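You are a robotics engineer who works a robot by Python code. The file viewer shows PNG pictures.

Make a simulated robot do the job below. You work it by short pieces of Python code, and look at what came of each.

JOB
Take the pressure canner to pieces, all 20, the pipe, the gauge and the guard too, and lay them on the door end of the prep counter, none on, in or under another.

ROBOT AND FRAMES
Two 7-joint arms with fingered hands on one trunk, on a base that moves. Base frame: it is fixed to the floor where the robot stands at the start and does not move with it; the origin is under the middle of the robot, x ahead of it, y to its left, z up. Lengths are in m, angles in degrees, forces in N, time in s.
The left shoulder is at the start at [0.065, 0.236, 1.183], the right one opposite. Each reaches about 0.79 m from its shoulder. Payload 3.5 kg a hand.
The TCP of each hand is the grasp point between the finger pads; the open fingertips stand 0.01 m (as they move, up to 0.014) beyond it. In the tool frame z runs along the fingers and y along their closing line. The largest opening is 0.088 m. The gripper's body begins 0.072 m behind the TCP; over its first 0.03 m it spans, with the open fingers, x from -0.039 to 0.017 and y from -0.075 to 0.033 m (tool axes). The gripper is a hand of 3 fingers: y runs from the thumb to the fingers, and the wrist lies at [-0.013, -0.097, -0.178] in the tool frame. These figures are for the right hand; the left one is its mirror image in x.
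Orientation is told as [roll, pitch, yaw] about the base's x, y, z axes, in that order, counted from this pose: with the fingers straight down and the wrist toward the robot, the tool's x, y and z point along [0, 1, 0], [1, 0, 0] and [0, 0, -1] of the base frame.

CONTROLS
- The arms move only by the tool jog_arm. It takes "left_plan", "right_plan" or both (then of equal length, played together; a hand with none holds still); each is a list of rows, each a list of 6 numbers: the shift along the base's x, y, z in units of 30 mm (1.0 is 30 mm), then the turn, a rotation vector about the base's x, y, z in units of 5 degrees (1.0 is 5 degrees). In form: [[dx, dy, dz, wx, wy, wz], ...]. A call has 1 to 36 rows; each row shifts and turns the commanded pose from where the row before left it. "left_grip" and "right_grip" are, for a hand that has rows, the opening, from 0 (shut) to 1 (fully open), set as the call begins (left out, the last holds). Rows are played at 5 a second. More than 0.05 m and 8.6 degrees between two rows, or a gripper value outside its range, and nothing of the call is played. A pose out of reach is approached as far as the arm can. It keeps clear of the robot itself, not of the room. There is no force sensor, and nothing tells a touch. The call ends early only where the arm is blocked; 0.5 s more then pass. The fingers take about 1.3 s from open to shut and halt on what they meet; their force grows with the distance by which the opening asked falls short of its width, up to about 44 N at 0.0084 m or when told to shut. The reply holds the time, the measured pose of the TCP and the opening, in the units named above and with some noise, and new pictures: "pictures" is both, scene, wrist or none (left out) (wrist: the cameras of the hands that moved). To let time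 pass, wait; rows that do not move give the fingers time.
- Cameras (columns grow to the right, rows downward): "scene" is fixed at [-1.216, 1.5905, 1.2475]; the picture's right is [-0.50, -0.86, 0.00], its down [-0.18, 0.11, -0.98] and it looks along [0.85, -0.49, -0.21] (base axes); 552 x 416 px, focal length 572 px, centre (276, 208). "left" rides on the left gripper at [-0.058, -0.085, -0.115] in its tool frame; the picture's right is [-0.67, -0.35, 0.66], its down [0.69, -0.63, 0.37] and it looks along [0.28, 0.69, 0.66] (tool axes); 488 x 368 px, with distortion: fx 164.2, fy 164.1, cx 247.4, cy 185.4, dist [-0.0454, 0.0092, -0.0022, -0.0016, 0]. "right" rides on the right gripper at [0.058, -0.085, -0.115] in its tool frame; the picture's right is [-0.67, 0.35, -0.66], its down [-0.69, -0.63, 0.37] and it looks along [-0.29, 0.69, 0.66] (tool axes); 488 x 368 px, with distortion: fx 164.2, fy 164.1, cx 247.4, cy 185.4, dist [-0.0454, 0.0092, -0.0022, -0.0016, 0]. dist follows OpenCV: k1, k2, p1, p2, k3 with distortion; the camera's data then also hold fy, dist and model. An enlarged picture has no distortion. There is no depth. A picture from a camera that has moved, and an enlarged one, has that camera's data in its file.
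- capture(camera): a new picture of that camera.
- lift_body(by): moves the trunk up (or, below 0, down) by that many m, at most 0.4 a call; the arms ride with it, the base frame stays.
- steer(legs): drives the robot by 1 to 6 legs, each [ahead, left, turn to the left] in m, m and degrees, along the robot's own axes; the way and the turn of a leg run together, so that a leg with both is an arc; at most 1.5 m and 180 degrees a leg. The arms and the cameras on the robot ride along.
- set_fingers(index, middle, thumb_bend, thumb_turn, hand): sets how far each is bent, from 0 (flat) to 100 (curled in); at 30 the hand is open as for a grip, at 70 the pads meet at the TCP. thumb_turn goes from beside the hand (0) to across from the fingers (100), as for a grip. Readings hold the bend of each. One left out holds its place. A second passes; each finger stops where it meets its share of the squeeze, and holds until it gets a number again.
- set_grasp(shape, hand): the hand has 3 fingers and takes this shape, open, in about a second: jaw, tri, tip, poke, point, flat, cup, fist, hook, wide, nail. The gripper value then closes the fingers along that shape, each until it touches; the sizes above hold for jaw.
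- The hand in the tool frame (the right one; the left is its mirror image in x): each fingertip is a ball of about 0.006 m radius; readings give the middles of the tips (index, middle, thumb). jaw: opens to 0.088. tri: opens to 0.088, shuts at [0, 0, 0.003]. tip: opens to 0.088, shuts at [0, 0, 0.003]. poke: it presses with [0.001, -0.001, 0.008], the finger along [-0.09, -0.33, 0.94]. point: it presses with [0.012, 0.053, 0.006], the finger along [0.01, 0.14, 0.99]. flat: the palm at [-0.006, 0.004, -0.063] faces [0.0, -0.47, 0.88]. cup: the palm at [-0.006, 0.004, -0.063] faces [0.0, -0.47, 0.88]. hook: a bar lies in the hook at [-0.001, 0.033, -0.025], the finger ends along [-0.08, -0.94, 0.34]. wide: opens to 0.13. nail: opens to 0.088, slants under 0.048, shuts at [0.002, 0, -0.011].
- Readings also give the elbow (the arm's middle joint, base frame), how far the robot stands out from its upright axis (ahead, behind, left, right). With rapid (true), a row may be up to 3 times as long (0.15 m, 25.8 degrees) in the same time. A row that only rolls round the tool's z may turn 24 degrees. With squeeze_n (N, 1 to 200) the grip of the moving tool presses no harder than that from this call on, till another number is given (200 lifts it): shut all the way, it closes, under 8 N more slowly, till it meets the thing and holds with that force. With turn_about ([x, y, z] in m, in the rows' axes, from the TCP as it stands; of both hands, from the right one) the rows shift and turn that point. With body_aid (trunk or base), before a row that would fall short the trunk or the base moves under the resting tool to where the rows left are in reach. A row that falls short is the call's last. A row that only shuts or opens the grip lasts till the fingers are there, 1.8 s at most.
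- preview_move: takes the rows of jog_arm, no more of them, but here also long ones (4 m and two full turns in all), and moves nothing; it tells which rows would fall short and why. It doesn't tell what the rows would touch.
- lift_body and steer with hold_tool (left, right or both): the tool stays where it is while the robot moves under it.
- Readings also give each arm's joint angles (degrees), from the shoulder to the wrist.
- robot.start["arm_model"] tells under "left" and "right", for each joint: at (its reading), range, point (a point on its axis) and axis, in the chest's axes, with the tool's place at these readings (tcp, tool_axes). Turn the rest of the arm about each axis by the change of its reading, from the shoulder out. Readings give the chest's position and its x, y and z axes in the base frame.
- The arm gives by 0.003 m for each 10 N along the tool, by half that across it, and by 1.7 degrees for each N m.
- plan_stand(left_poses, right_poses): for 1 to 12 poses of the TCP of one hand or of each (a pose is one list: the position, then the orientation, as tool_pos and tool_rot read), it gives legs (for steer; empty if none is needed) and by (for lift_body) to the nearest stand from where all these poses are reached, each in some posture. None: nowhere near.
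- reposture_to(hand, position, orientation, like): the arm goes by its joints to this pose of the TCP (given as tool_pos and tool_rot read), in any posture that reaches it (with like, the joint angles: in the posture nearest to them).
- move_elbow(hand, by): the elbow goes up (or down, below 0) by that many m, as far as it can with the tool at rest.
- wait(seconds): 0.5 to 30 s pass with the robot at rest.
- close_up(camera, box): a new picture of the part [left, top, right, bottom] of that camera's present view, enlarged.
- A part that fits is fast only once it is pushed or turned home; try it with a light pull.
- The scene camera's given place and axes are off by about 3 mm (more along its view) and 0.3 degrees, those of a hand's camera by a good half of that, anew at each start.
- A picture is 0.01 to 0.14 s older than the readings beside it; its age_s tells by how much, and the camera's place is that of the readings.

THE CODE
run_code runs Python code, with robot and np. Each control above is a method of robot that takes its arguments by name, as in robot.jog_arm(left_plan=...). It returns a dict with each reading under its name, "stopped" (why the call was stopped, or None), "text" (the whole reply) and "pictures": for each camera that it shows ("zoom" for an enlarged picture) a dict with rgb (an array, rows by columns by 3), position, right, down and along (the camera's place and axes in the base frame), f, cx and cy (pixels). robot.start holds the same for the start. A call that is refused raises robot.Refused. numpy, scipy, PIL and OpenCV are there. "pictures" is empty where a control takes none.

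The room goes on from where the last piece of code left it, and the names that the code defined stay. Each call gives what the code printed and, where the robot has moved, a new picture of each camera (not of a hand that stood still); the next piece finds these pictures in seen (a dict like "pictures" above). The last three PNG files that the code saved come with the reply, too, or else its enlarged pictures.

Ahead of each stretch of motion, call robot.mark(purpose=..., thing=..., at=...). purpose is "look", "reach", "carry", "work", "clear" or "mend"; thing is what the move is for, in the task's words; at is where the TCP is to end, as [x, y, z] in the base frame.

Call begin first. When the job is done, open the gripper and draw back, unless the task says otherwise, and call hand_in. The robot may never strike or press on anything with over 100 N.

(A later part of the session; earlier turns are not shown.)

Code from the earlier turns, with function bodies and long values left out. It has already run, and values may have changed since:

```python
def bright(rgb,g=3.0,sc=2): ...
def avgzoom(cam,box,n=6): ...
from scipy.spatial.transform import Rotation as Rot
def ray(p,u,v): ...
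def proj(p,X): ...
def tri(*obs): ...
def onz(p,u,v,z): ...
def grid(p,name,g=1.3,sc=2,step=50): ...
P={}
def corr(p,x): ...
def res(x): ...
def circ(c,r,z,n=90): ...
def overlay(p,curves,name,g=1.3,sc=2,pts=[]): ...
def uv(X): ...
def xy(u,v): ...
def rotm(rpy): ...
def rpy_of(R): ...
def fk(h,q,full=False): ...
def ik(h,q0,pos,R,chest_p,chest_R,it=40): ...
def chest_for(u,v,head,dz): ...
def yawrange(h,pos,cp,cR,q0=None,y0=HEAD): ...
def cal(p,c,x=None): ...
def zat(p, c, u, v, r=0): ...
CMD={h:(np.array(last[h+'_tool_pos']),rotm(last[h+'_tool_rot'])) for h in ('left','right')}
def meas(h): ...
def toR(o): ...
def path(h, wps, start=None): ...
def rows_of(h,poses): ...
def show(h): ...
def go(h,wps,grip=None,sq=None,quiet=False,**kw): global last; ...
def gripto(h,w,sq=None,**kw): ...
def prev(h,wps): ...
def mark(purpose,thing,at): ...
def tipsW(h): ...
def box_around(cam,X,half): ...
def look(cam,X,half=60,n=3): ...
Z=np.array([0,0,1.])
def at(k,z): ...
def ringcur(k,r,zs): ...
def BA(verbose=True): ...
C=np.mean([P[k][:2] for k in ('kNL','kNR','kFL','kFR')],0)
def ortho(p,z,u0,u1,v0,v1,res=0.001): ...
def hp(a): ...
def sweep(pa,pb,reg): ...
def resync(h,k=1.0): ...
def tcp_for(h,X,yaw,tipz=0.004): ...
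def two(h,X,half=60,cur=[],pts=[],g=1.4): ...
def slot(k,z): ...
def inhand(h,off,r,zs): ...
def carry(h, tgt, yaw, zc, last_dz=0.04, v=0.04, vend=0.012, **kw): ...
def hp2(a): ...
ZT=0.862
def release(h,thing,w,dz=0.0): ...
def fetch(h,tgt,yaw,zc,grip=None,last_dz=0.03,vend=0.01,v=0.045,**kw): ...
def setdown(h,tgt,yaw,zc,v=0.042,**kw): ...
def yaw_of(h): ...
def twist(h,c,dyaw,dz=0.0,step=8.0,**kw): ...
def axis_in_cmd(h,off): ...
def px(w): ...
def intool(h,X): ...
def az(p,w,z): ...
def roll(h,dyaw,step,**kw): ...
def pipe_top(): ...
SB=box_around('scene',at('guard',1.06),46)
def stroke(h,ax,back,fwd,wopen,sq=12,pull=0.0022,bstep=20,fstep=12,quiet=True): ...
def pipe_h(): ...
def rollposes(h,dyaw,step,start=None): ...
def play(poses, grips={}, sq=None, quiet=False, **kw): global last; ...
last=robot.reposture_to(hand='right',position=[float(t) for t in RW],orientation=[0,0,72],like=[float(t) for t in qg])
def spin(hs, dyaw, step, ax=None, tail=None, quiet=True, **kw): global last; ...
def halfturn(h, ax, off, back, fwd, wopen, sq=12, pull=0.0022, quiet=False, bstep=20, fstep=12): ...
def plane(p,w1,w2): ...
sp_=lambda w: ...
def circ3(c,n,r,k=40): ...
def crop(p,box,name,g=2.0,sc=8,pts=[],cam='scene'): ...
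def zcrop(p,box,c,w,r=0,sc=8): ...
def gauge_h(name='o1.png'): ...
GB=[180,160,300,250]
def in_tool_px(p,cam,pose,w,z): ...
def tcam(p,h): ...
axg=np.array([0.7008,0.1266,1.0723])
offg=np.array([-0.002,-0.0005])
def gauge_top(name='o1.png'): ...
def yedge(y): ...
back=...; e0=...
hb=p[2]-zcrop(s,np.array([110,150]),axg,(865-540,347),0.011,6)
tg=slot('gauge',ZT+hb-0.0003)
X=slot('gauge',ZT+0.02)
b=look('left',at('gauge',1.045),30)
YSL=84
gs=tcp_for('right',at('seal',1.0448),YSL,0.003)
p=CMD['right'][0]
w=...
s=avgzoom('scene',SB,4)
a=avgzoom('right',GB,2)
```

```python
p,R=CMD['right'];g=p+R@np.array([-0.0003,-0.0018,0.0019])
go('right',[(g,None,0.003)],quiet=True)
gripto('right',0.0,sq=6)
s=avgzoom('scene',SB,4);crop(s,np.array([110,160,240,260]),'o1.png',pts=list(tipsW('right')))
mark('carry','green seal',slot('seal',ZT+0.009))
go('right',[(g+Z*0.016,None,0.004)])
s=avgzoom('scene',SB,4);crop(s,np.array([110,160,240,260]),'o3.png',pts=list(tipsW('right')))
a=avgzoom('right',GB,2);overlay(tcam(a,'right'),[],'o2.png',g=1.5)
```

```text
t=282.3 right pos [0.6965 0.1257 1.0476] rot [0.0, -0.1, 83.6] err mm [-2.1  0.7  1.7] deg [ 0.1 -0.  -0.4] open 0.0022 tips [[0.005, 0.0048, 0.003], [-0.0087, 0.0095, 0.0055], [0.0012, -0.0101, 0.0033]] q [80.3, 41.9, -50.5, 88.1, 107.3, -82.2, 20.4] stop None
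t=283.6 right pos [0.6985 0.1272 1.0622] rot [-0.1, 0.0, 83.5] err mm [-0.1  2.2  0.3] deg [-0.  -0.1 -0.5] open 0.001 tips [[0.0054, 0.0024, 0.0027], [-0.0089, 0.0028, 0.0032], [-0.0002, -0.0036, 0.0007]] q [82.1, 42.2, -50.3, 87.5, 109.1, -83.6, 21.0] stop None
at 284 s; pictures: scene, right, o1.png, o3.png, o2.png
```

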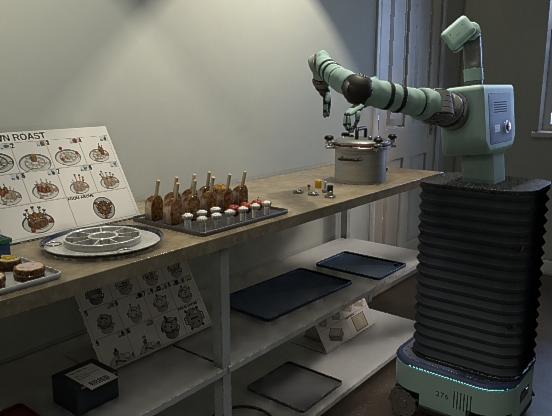

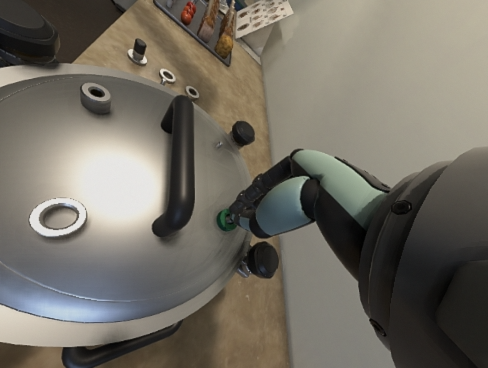

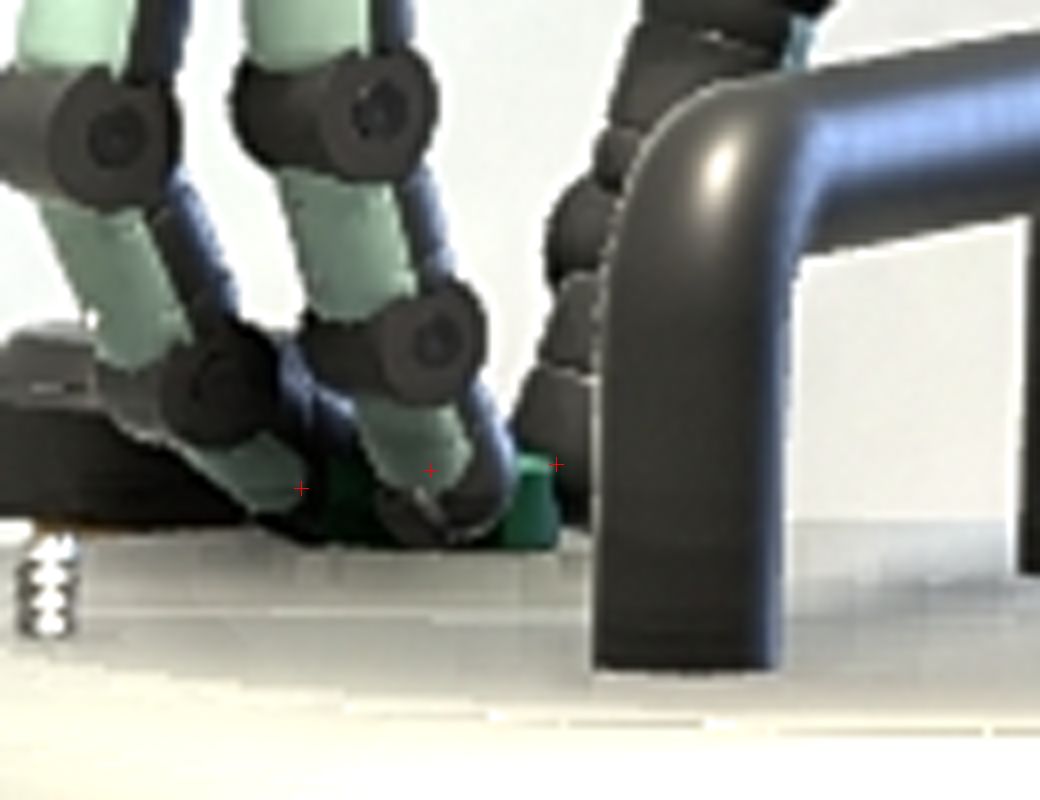

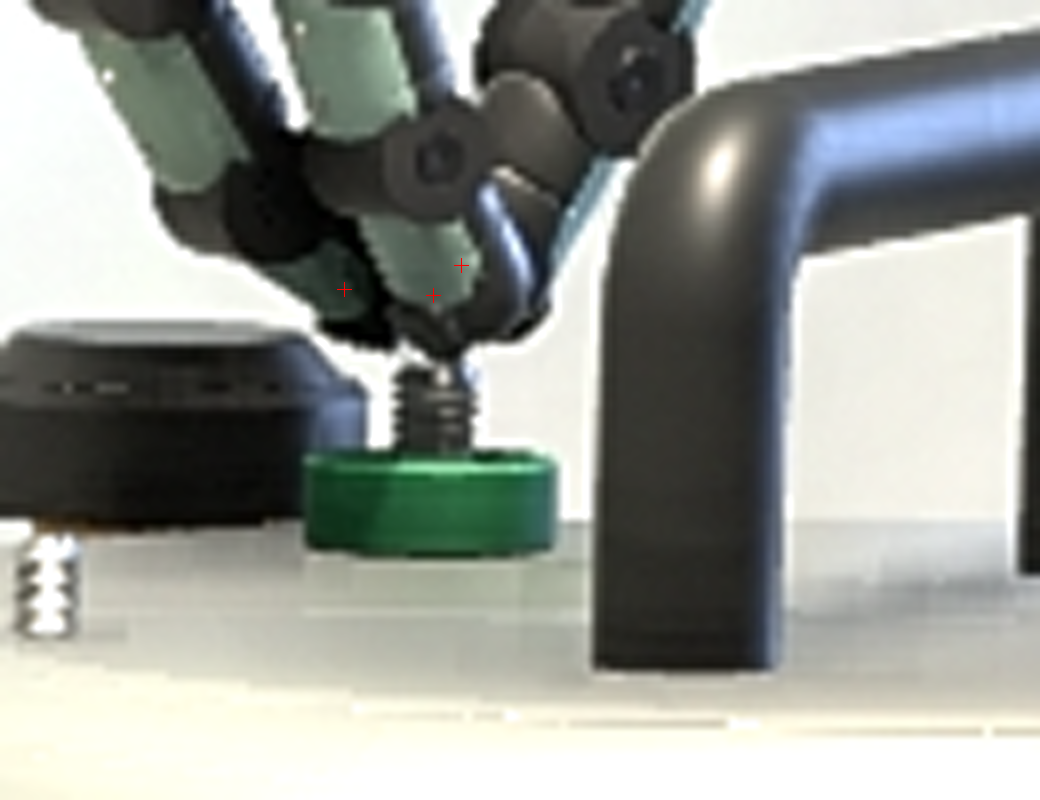

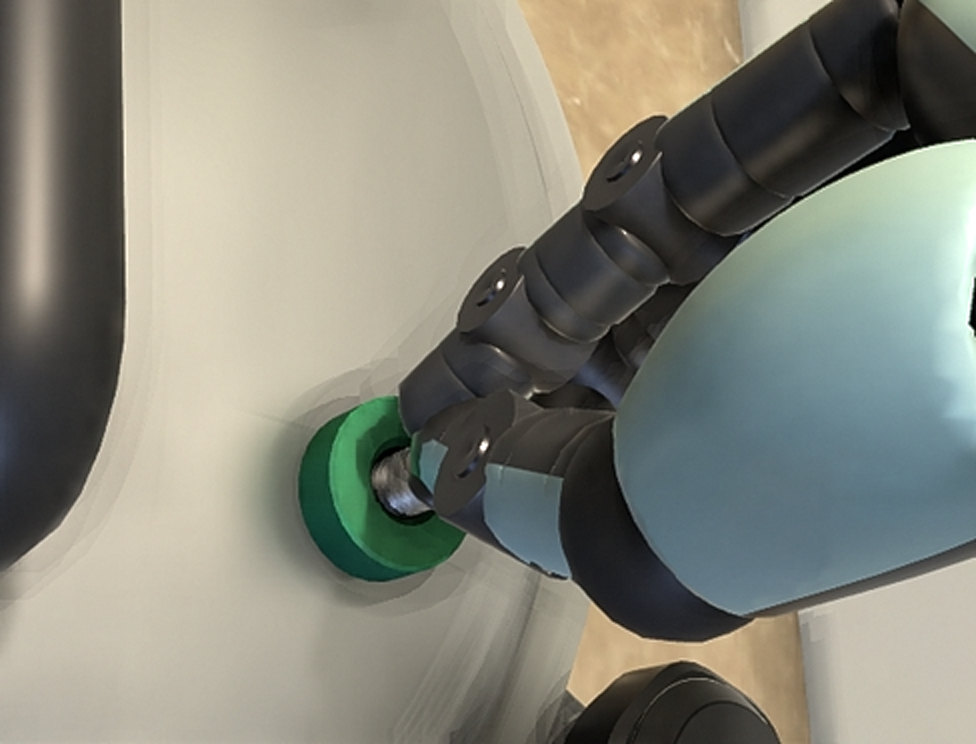

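```python
mark('mend','green seal',at('seal',1.045))
last=robot.set_grasp(shape='nail',hand='right');show('right')
gripto('right',0.032,sq=5)
a=avgzoom('right',GB,2);overlay(tcam(a,'right'),[circ([0.0,0],0.011,CMD['right'][0][2]-1.045)],'o2.png',g=1.5,pts=list(np.array(last['right_fingertips'])))
s=avgzoom('scene',SB,4);crop(s,np.array([100,150,240,260]),'o1.png',pts=list(tipsW('right')),sc=7)
print(last['right_bend'])
```

```text
t=284.5 right pos [0.6987 0.1268 1.0623] rot [0.0, -0.1, 83.5] err mm [0.1 1.8 0.4] deg [ 0.1 -0.  -0.5] open 0.0775 tips [[0.0005, 0.0487, 0.0022], [-0.0076, -0.0027, -0.0372], [-0.0001, -0.0471, 0.0027]] q [82.0, 42.2, -50.2, 87.5, 109.2, -83.6, 20.9] stop None
t=286.3 right pos [0.6987 0.1268 1.0623] rot [0.0, -0.1, 83.5] err mm [0.1 1.8 0.4] deg [ 0.1 -0.  -0.5] open 0.0319 tips [[0.0012, 0.022, -0.0097], [-0.008, -0.0024, -0.0399], [0.0009, -0.0227, -0.0113]] q [82.0, 42.2, -50.2, 87.5, 109.2, -83.6, 20.9] stop None
[65.0, 93.0, 44.0, 100.0]
at 286 s; pictures: scene, right, o2.png, o1.png
```

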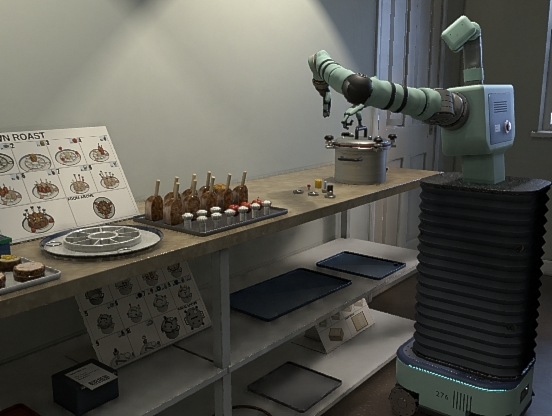

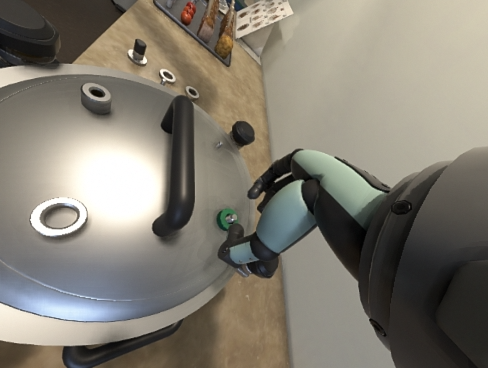

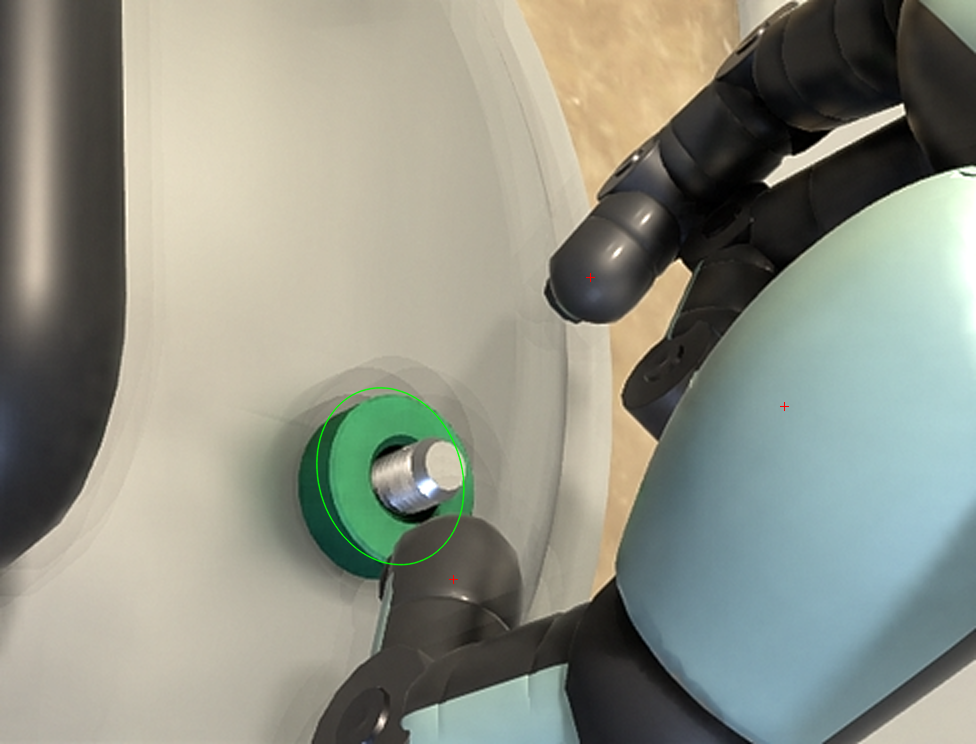

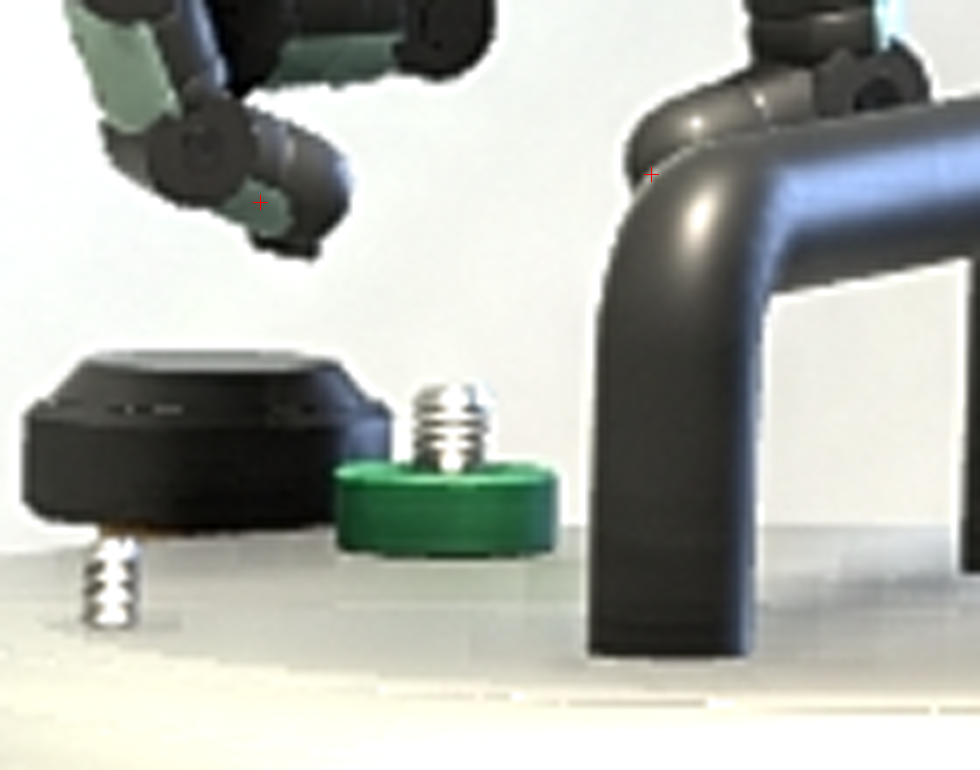

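```python
p,R=CMD['right'];g=p+R@np.array([-0.0027,-0.0003,0.029])
go('right',[(g+Z*0.015,None,0.008,0.002),(g+Z*0.004,None,0.006,0.001),(g,None,0.002)])
s=avgzoom('scene',SB,4);crop(s,np.array([100,150,240,260]),'o3.png',pts=list(tipsW('right')),sc=7)
gripto('right',0.015,sq=4)
a=avgzoom('right',GB,2);overlay(tcam(a,'right'),[],'o2.png',g=1.5,pts=list(np.array(last['right_fingertips'])))
s=avgzoom('scene',SB,4);crop(s,np.array([100,150,240,260]),'o1.png',pts=list(tipsW('right')),sc=7)
```

```text
t=287.8 right pos [0.699  0.1252 1.033 ] rot [0.0, -0.1, 83.5] err mm [-2.3  0.8  0.1] deg [ 0.1 -0.  -0.5] open 0.0326 tips [[0.0012, 0.022, -0.0097], [-0.008, -0.0024, -0.0399], [0.0009, -0.0227, -0.0113]] q [78.7, 41.6, -50.7, 88.1, 105.8, -81.0, 19.3] stop None
t=289.3 right pos [0.6987 0.1263 1.0324] rot [0.0, 0.0, 83.6] err mm [-2.6  1.9 -0.5] deg [ 0.   0.  -0.4] open 0.0182 tips [[0.0028, 0.0136, -0.0103], [-0.0084, -0.0031, -0.0449], [0.0011, -0.0163, -0.0127]] q [78.7, 41.6, -50.8, 88.1, 105.8, -81.0, 19.3] stop None
at 289 s; pictures: scene, right, o3.png, o2.png, o1.png
```

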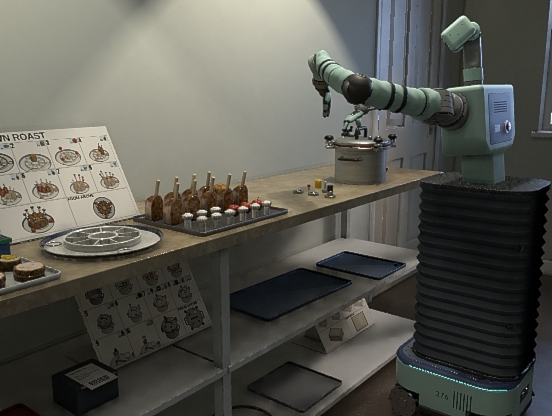

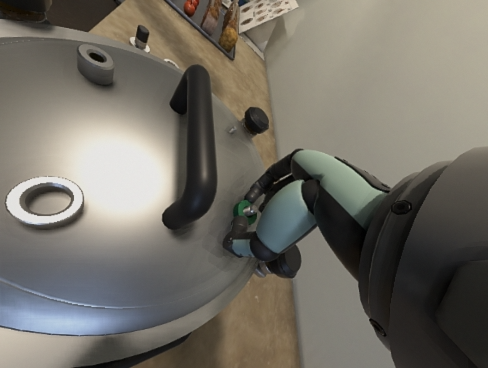

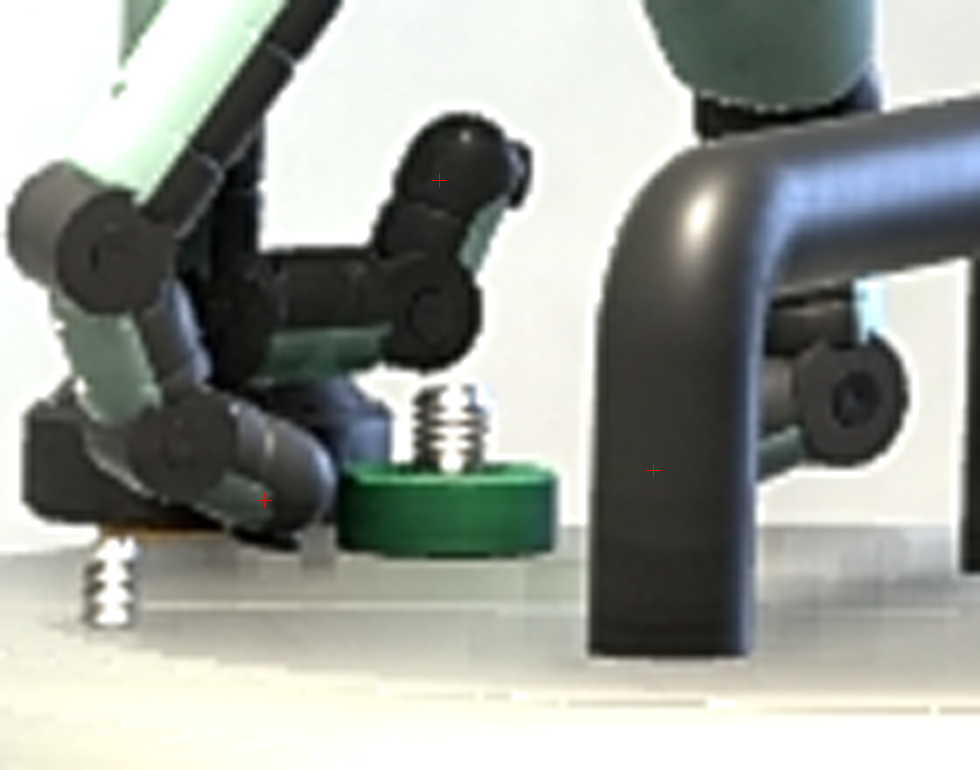

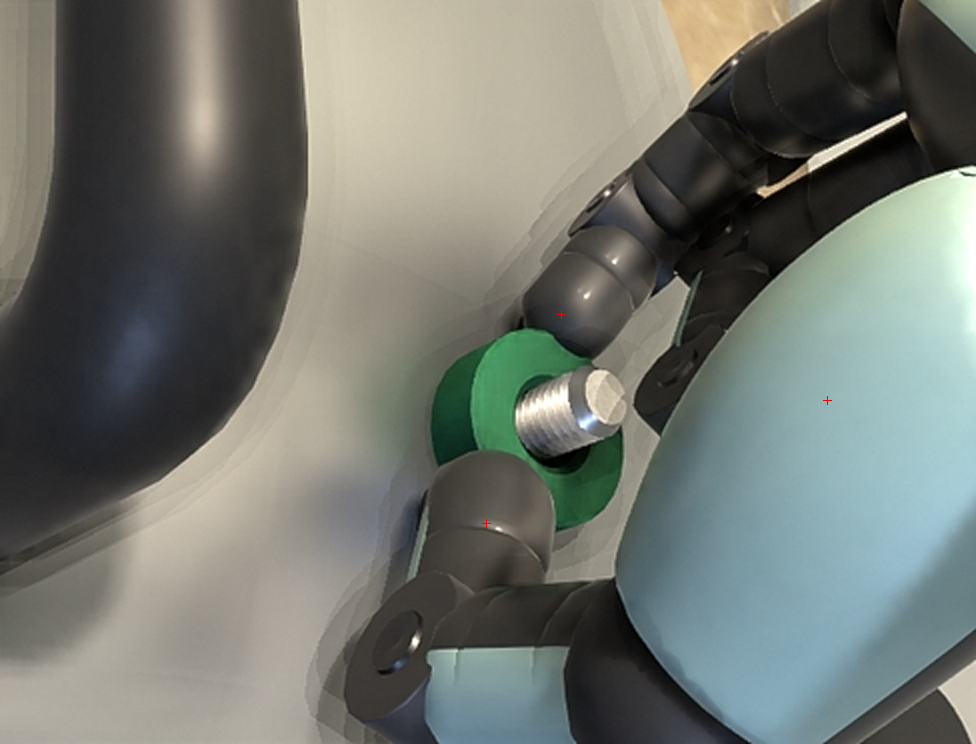

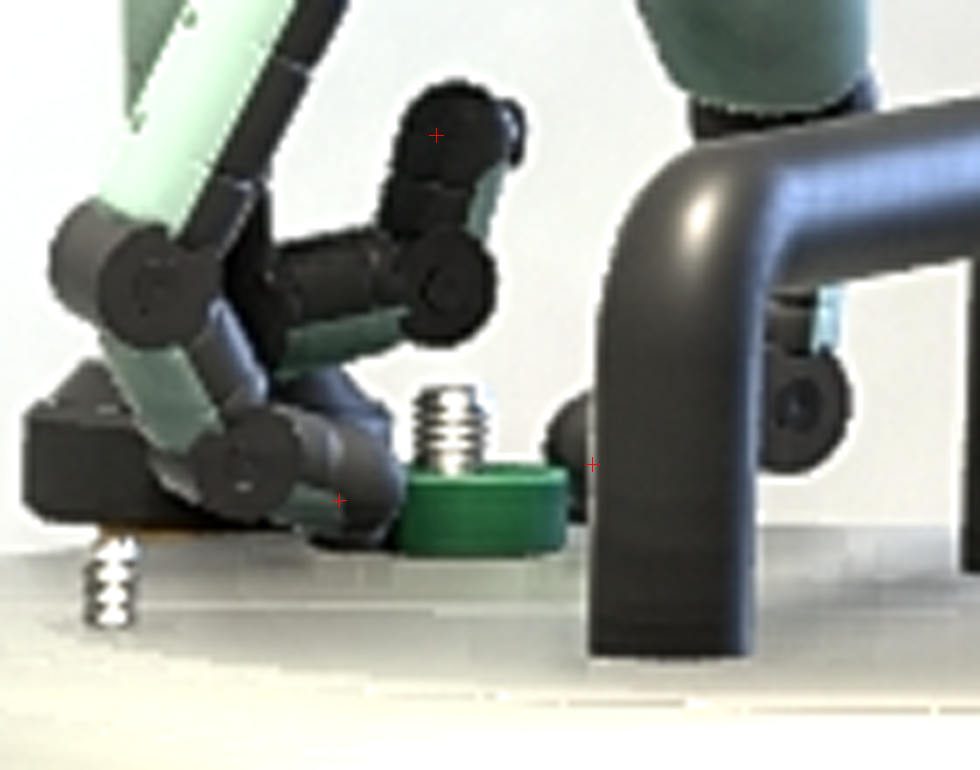

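```python
mark('carry','green seal',slot('seal',ZT))
go('right',[(g+Z*0.007,None,0.0035)])
s=avgzoom('scene',SB,4);crop(s,np.array([100,150,240,260]),'o1.png',sc=7)
a=avgzoom('right',GB,2);overlay(tcam(a,'right'),[],'o2.png',g=1.5)
```

```text
t=290.2 right pos [0.7001 0.1261 1.0381] rot [0.0, 0.0, 83.6] err mm [-1.2  1.7 -1.8] deg [ 0.   0.  -0.4] open 0.016 tips [[0.0024, 0.0129, -0.0104], [-0.008, -0.003, -0.0457], [0.0019, -0.0148, -0.0119]] q [79.5, 41.7, -50.6, 87.7, 106.6, -81.6, 19.4] stop None
at 290 s; pictures: scene, right, o1.png, o2.png
```

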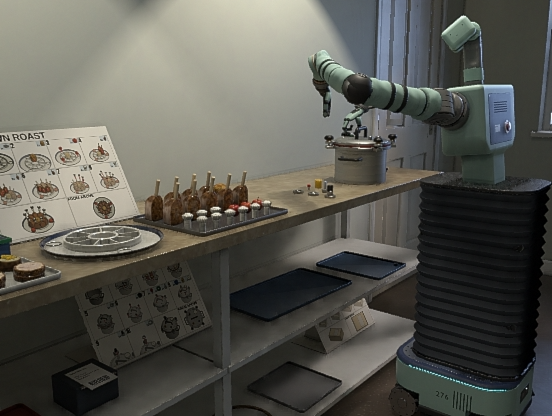

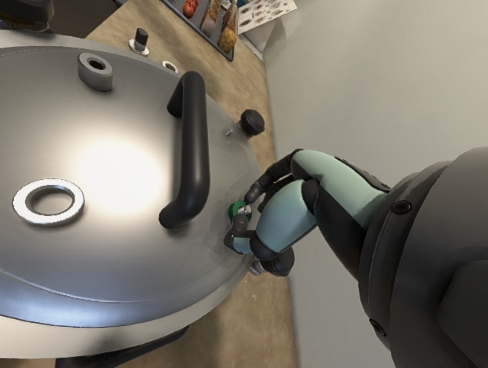

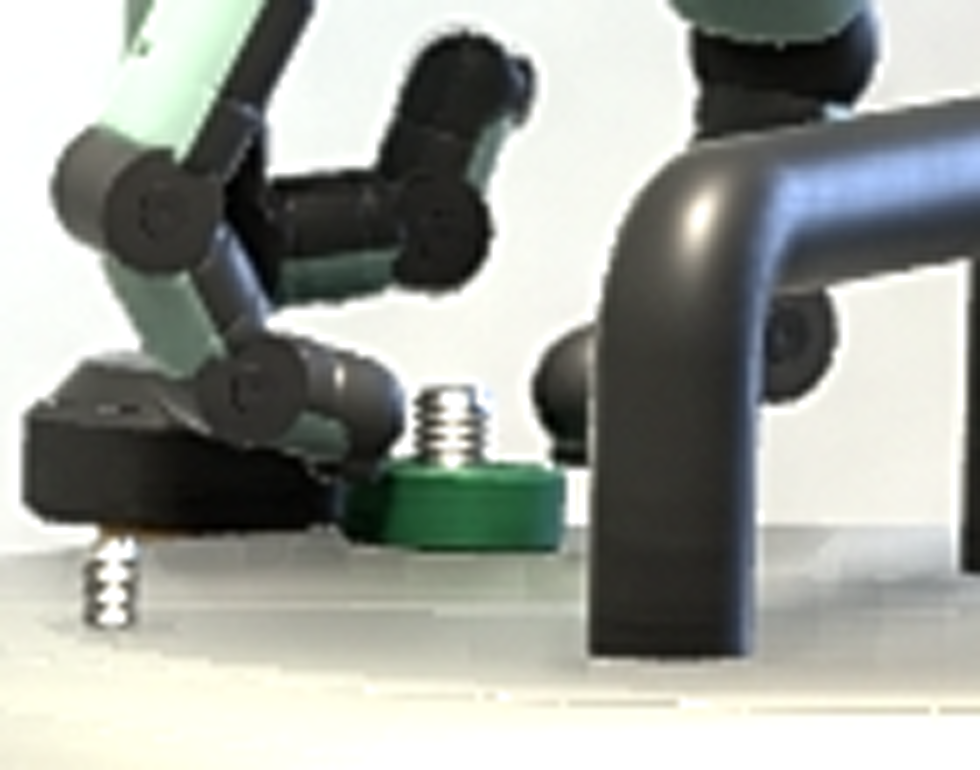

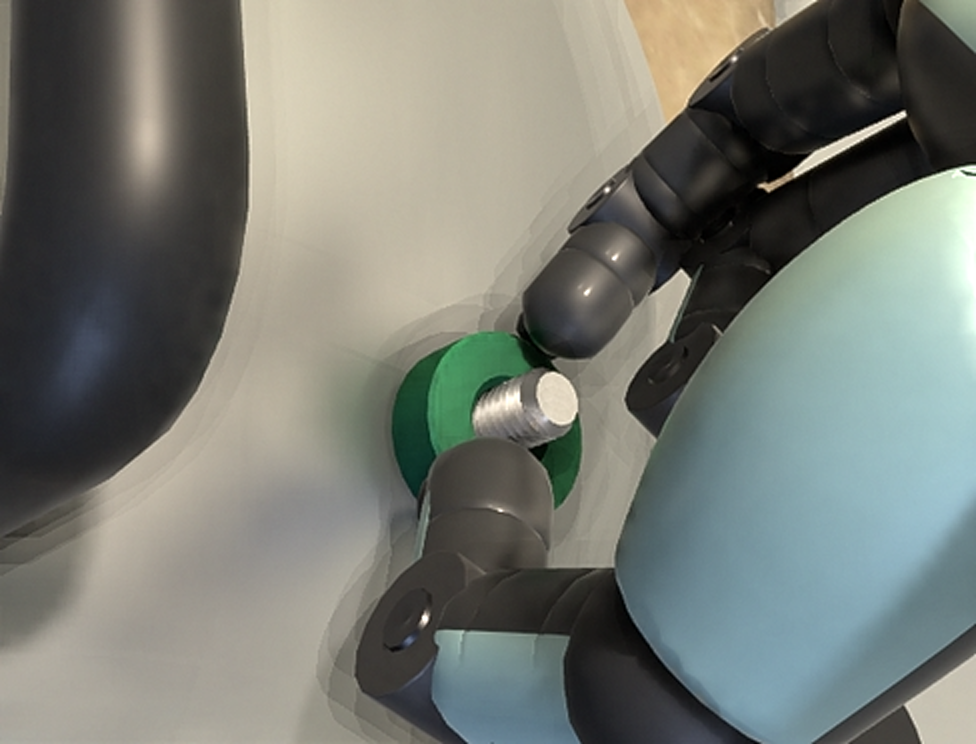

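```python
mark('mend','green seal',at('seal',1.03))
gripto('right',0.032,quiet=True)
p,R=CMD['right'];Rt=R@Rot.from_euler('x',-3.5,degrees=True).as_matrix()
g=p+R@np.array([-0.0012,0.0003,0]);g[2]=1.0301
go('right',[(g+Z*0.003,Rt,0.005,0.001),(g,None,0.002)])
s=avgzoom('scene',SB,4);crop(s,np.array([100,150,240,260]),'o3.png',sc=7)
gripto('right',0.0,sq=5)
a=avgzoom('right',GB,2);overlay(tcam(a,'right'),[],'o2.png',g=1.5,pts=list(np.array(last['right_fingertips'])))
s=avgzoom('scene',SB,4);crop(s,np.array([100,150,240,260]),'o1.png',sc=7)
```

```text
t=292.1 right pos [0.7009 0.1248 1.0306] rot [0.0, -3.2, 83.4] err mm [-1.6  0.2  0.5] deg [-0.3  0.  -0.6] open 0.0313 tips [[0.0016, 0.0216, -0.0096], [-0.0076, -0.0036, -0.04], [0.0007, -0.0222, -0.0117]] q [76.2, 42.3, -49.0, 89.5, 103.9, -77.7, 17.3] stop None
t=293.4 right pos [0.701  0.1251 1.0304] rot [0.1, -3.2, 83.4] err mm [-1.5  0.5  0.3] deg [-0.3  0.1 -0.6] open 0.0172 tips [[0.0023, 0.0153, -0.0095], [-0.0064, -0.0033, -0.0402], [0.0019, -0.0132, -0.0117]] q [76.3, 42.2, -49.1, 89.4, 103.9, -77.7, 17.3] stop None
at 293 s; pictures: scene, right, o3.png, o2.png, o1.png
```

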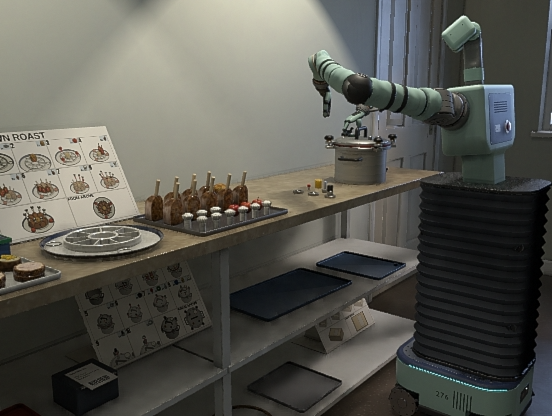

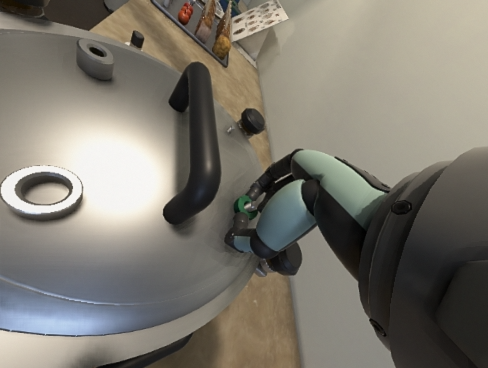

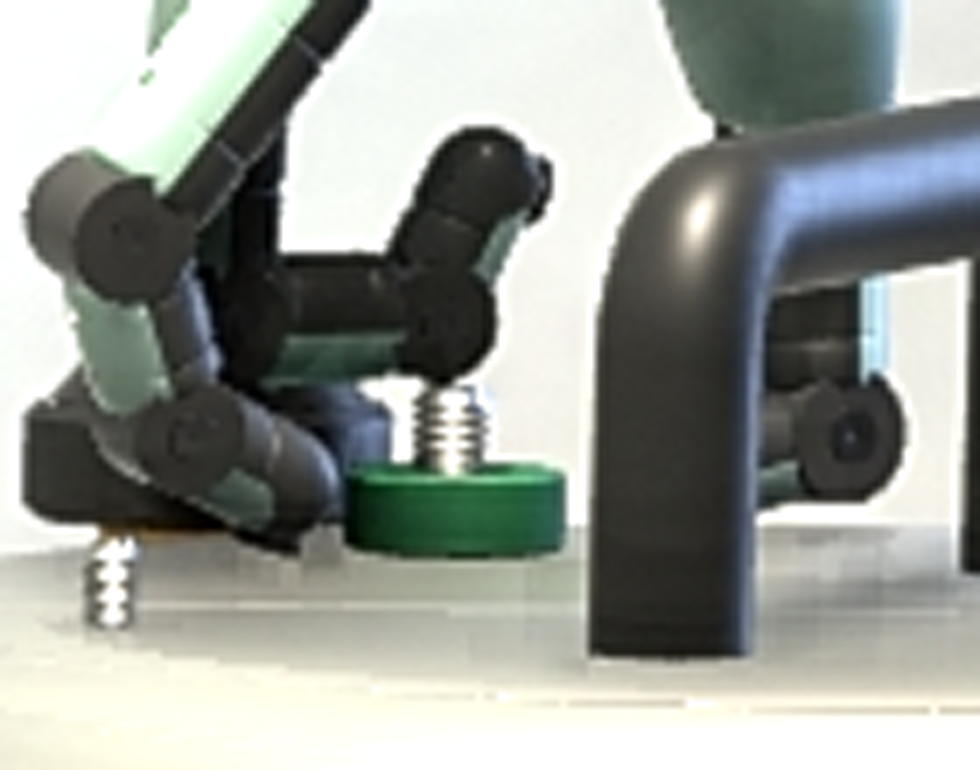

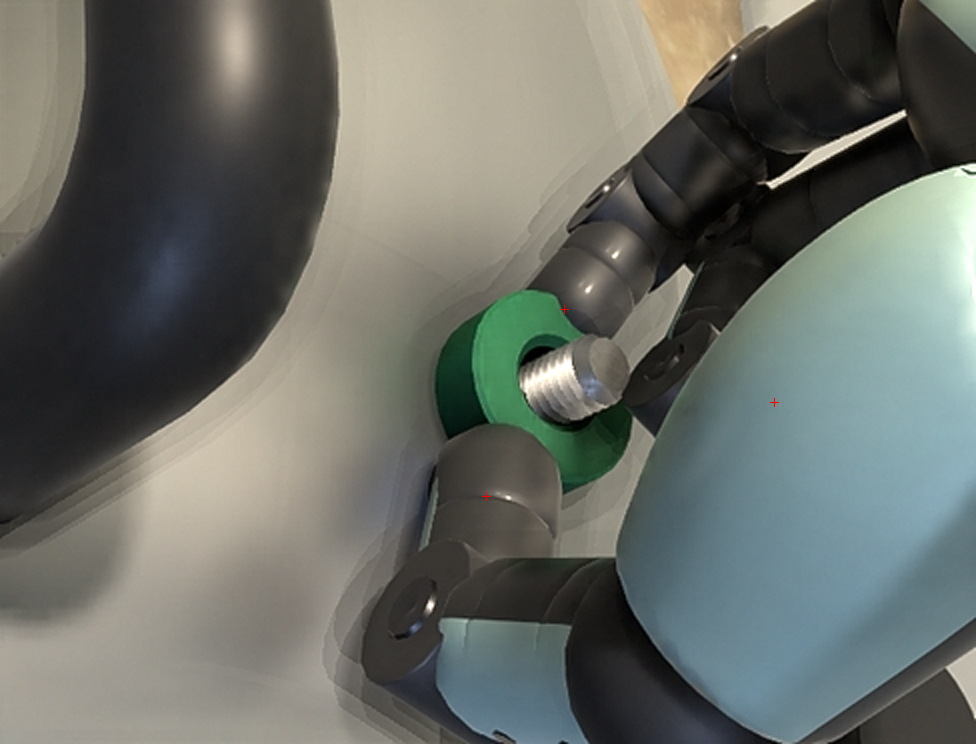

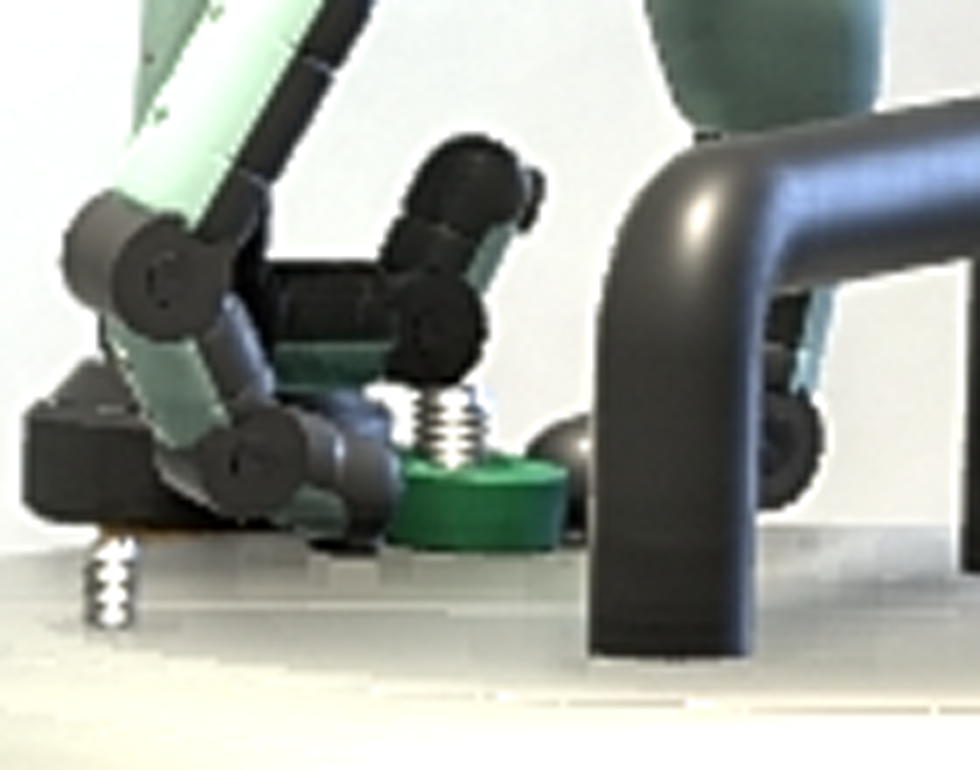

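```python
mark('carry','green seal',slot('seal',ZT))
go('right',[(g+Z*0.008,None,0.004)])
s=avgzoom('scene',SB,4);crop(s,np.array([100,150,240,260]),'o1.png',sc=7)
a=avgzoom('right',GB,2);overlay(tcam(a,'right'),[],'o2.png',g=1.5)
```

```text
t=294.3 right pos [0.7021 0.1249 1.0365] rot [0.1, -3.2, 83.4] err mm [-0.4  0.3 -1.6] deg [-0.3  0.1 -0.6] open 0.0128 tips [[0.0017, 0.0134, -0.0112], [-0.007, -0.0029, -0.0425], [0.0024, -0.0111, -0.0127]] q [77.0, 42.5, -48.9, 89.4, 104.6, -78.2, 17.7] stop None
at 294 s; pictures: scene, right, o1.png, o2.png
```

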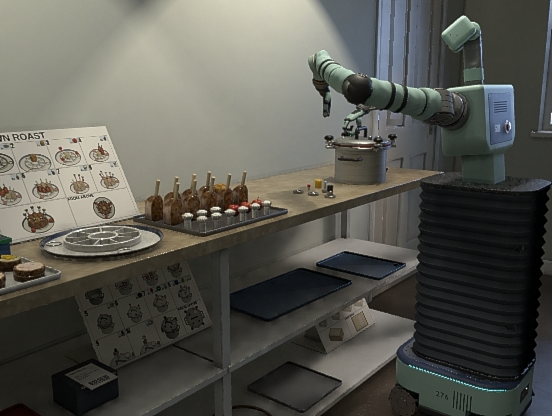

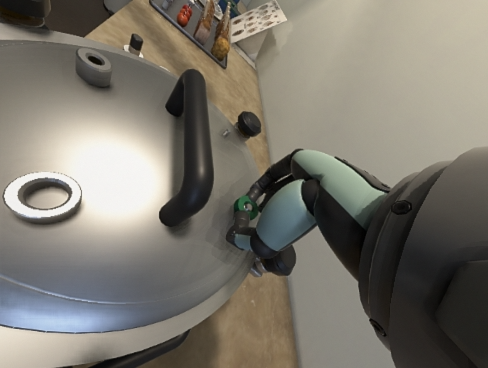

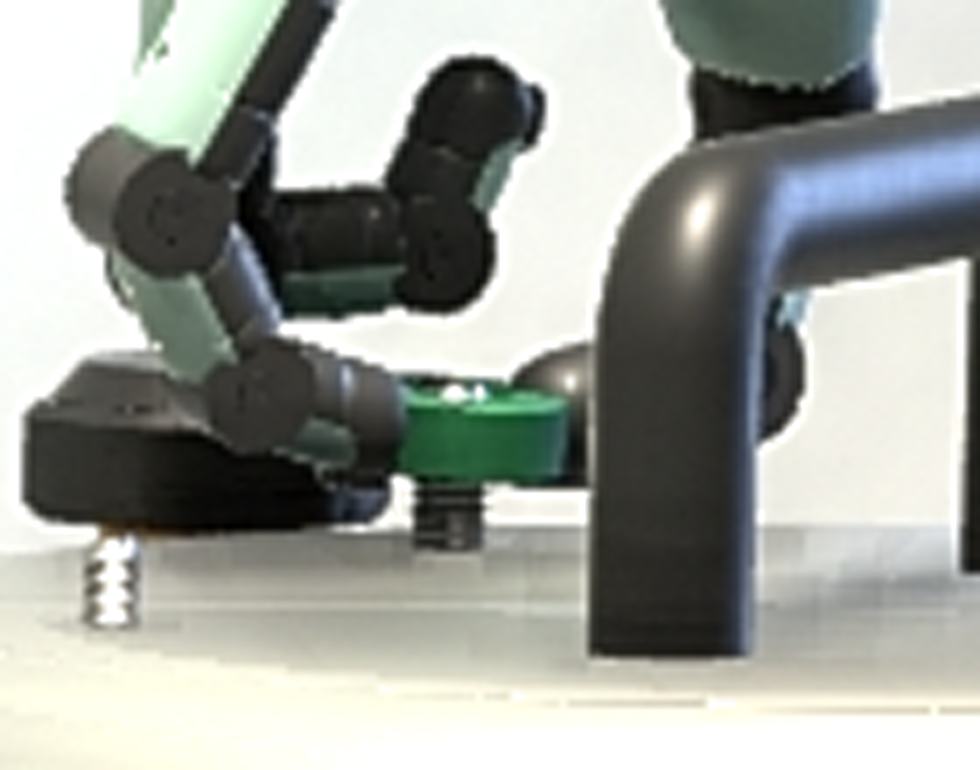

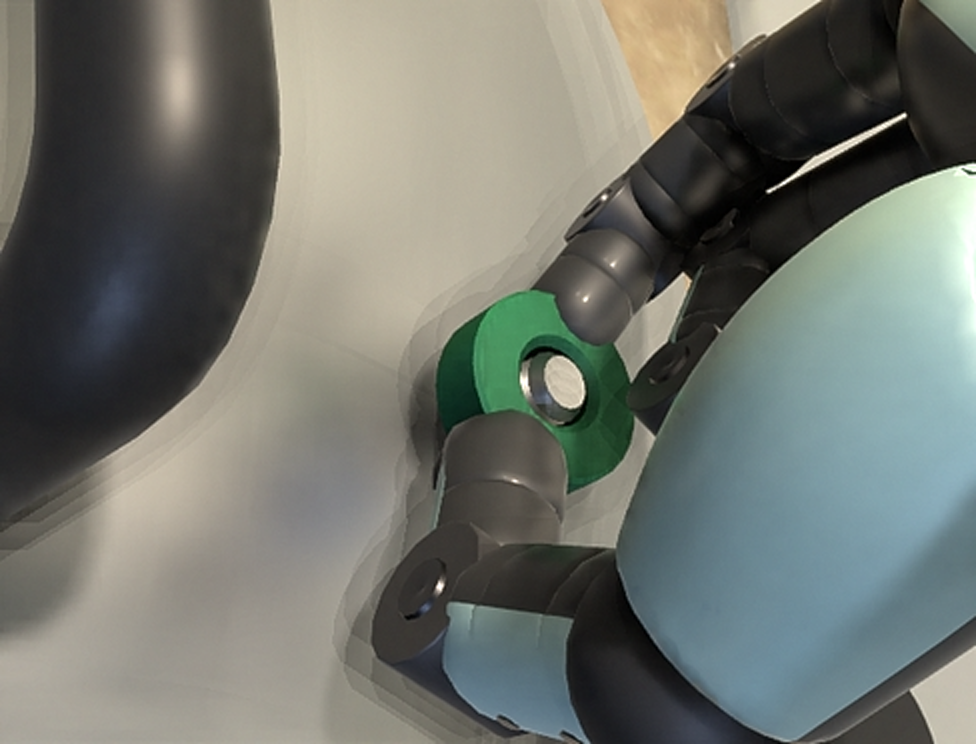

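```python
tg=slot('seal',ZT-0.0055)
Rend=Rot.from_euler('z',55-84,degrees=True).as_matrix()@CMD['right'][1]
go('right',[(g+Z*0.022,None,0.005,0.003),(g+Z*0.05,None,0.014,0.015),(np.r_[tg[:2],1.082],Rend,0.036,0.07),(tg+Z*0.04,None,0.036,0.015),(tg+Z*0.008,None,0.016,0.002),(tg,None,0.004)],grip=0.010)
a=avgzoom('right',GB,2);overlay(tcam(a,'right'),[],'o2.png',g=1.5)
s=look('scene',slot('seal',ZT+0.02),46);crop(s,np.array([200,150,360,260]),'o1.png',sc=6,g=1.6,pts=[slot('seal',ZT)])
```

```text
t=299.7 right pos [ 0.7127 -0.157   0.855 ] rot [0.2, -3.4, 54.4] err mm [ 0.6  1.1 -1.5] deg [ 0.   0.2 -0.6] open 0.012 tips [[0.003, 0.012, -0.0116], [-0.0071, -0.0023, -0.0482], [0.0024, -0.0111, -0.0127]] q [28.1, 78.1, -40.0, 112.8, 77.2, -42.1, 20.3] stop None
at 300 s; pictures: scene, right, o2.png, o1.png
```

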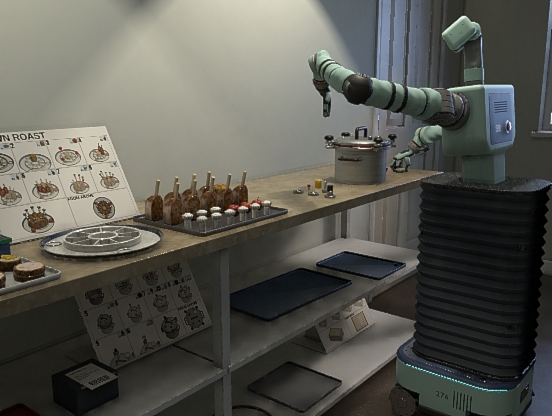

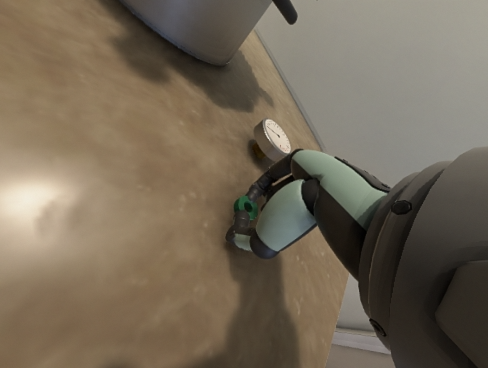

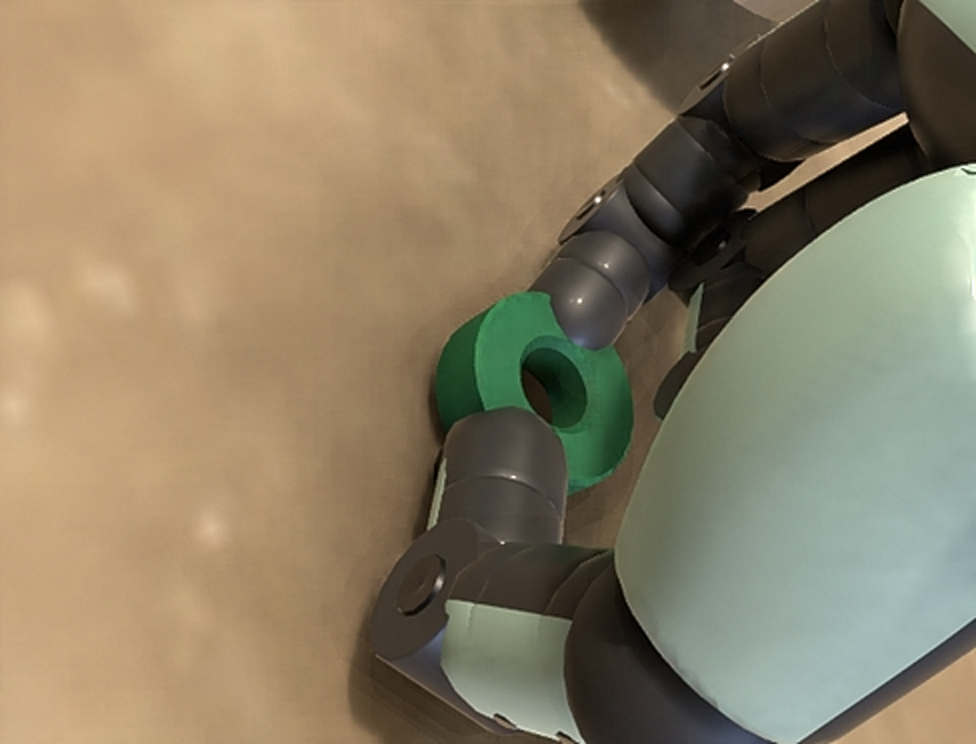

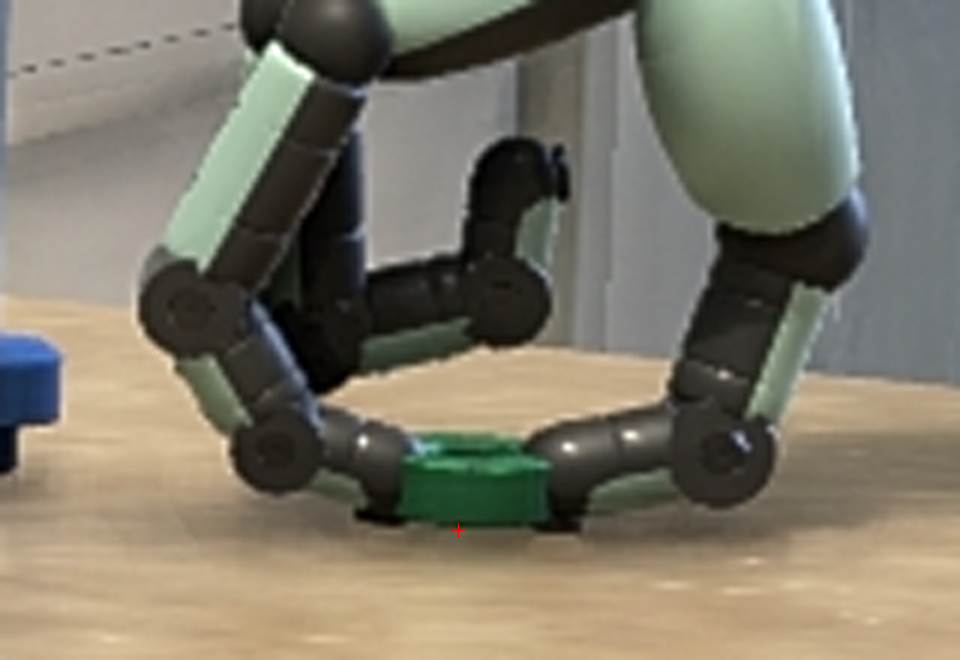

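```python
go('right',[(CMD['right'][0]-Z*0.0012,None,0.002)],quiet=True)
release('right','green seal',0.036)
p=CMD['right'][0].copy()
RW2=np.r_[xy(0.11,-0.25),1.10]
mark('reach','knob',at('kNR',1.044))
go('right',[(p+Z*0.035,None,0.018,0.01),(np.r_[p[:2],1.04],45,0.04,0.05),(RW2,35,0.035)])
last=robot.set_grasp(shape='jaw',hand='right');show('right')
Rk=look('right',np.r_[C,1.05],85,3);Lk=look('left',np.r_[C,1.05],85,3);Sk=avgzoom('scene',SB,4)
kp=[P[k] for k in ('kNL','kNR','kFL','kFR')]
overlay(cal(Rk,'right'),[],'o1.png',pts=kp,g=1.4);overlay(cal(Lk,'left'),[],'o2.png',pts=kp,g=1.4);overlay(cal(Sk,'scene'),[],'o3.png',pts=kp,g=1.4)
```

```text
t=301.9 right pos [ 0.7123 -0.1565  0.8567] rot [0.0, -3.2, 54.4] err mm [0.2 1.6 1.4] deg [-0.2  0.2 -0.6] open 0.0396 tips [[0.0004, 0.0243, -0.0114], [-0.0067, -0.0027, -0.0404], [0.0, -0.028, -0.0118]] q [28.3, 78.2, -40.0, 112.9, 77.4, -42.3, 20.4] stop None
t=304.3 right pos [ 0.6587 -0.1165  1.0979] rot [0.0, -0.1, 34.4] err mm [-0.6  3.4 -2.1] deg [ 0.1 -0.1 -0.6] open 0.0365 tips [[0.0004, 0.0243, -0.0114], [-0.0067, -0.0027, -0.0404], [0.001, -0.025, -0.0107]] q [66.2, 90.2, -36.8, 132.7, 106.6, -88.1, 76.6] stop None
t=305.2 right pos [ 0.6586 -0.1162  1.0979] rot [0.0, 0.0, 34.5] err mm [-0.7  3.7 -2.1] deg [ 0.   0.  -0.5] open 0.078 tips [[0.0051, 0.0495, 0.002], [-0.0098, 0.0455, 0.0025], [0.0013, -0.0484, 0.0023]] q [66.2, 90.2, -36.8, 132.6, 106.6, -88.0, 76.5] stop None
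at 309 s; pictures: scene, right, o1.png, o2.png, o3.png
```

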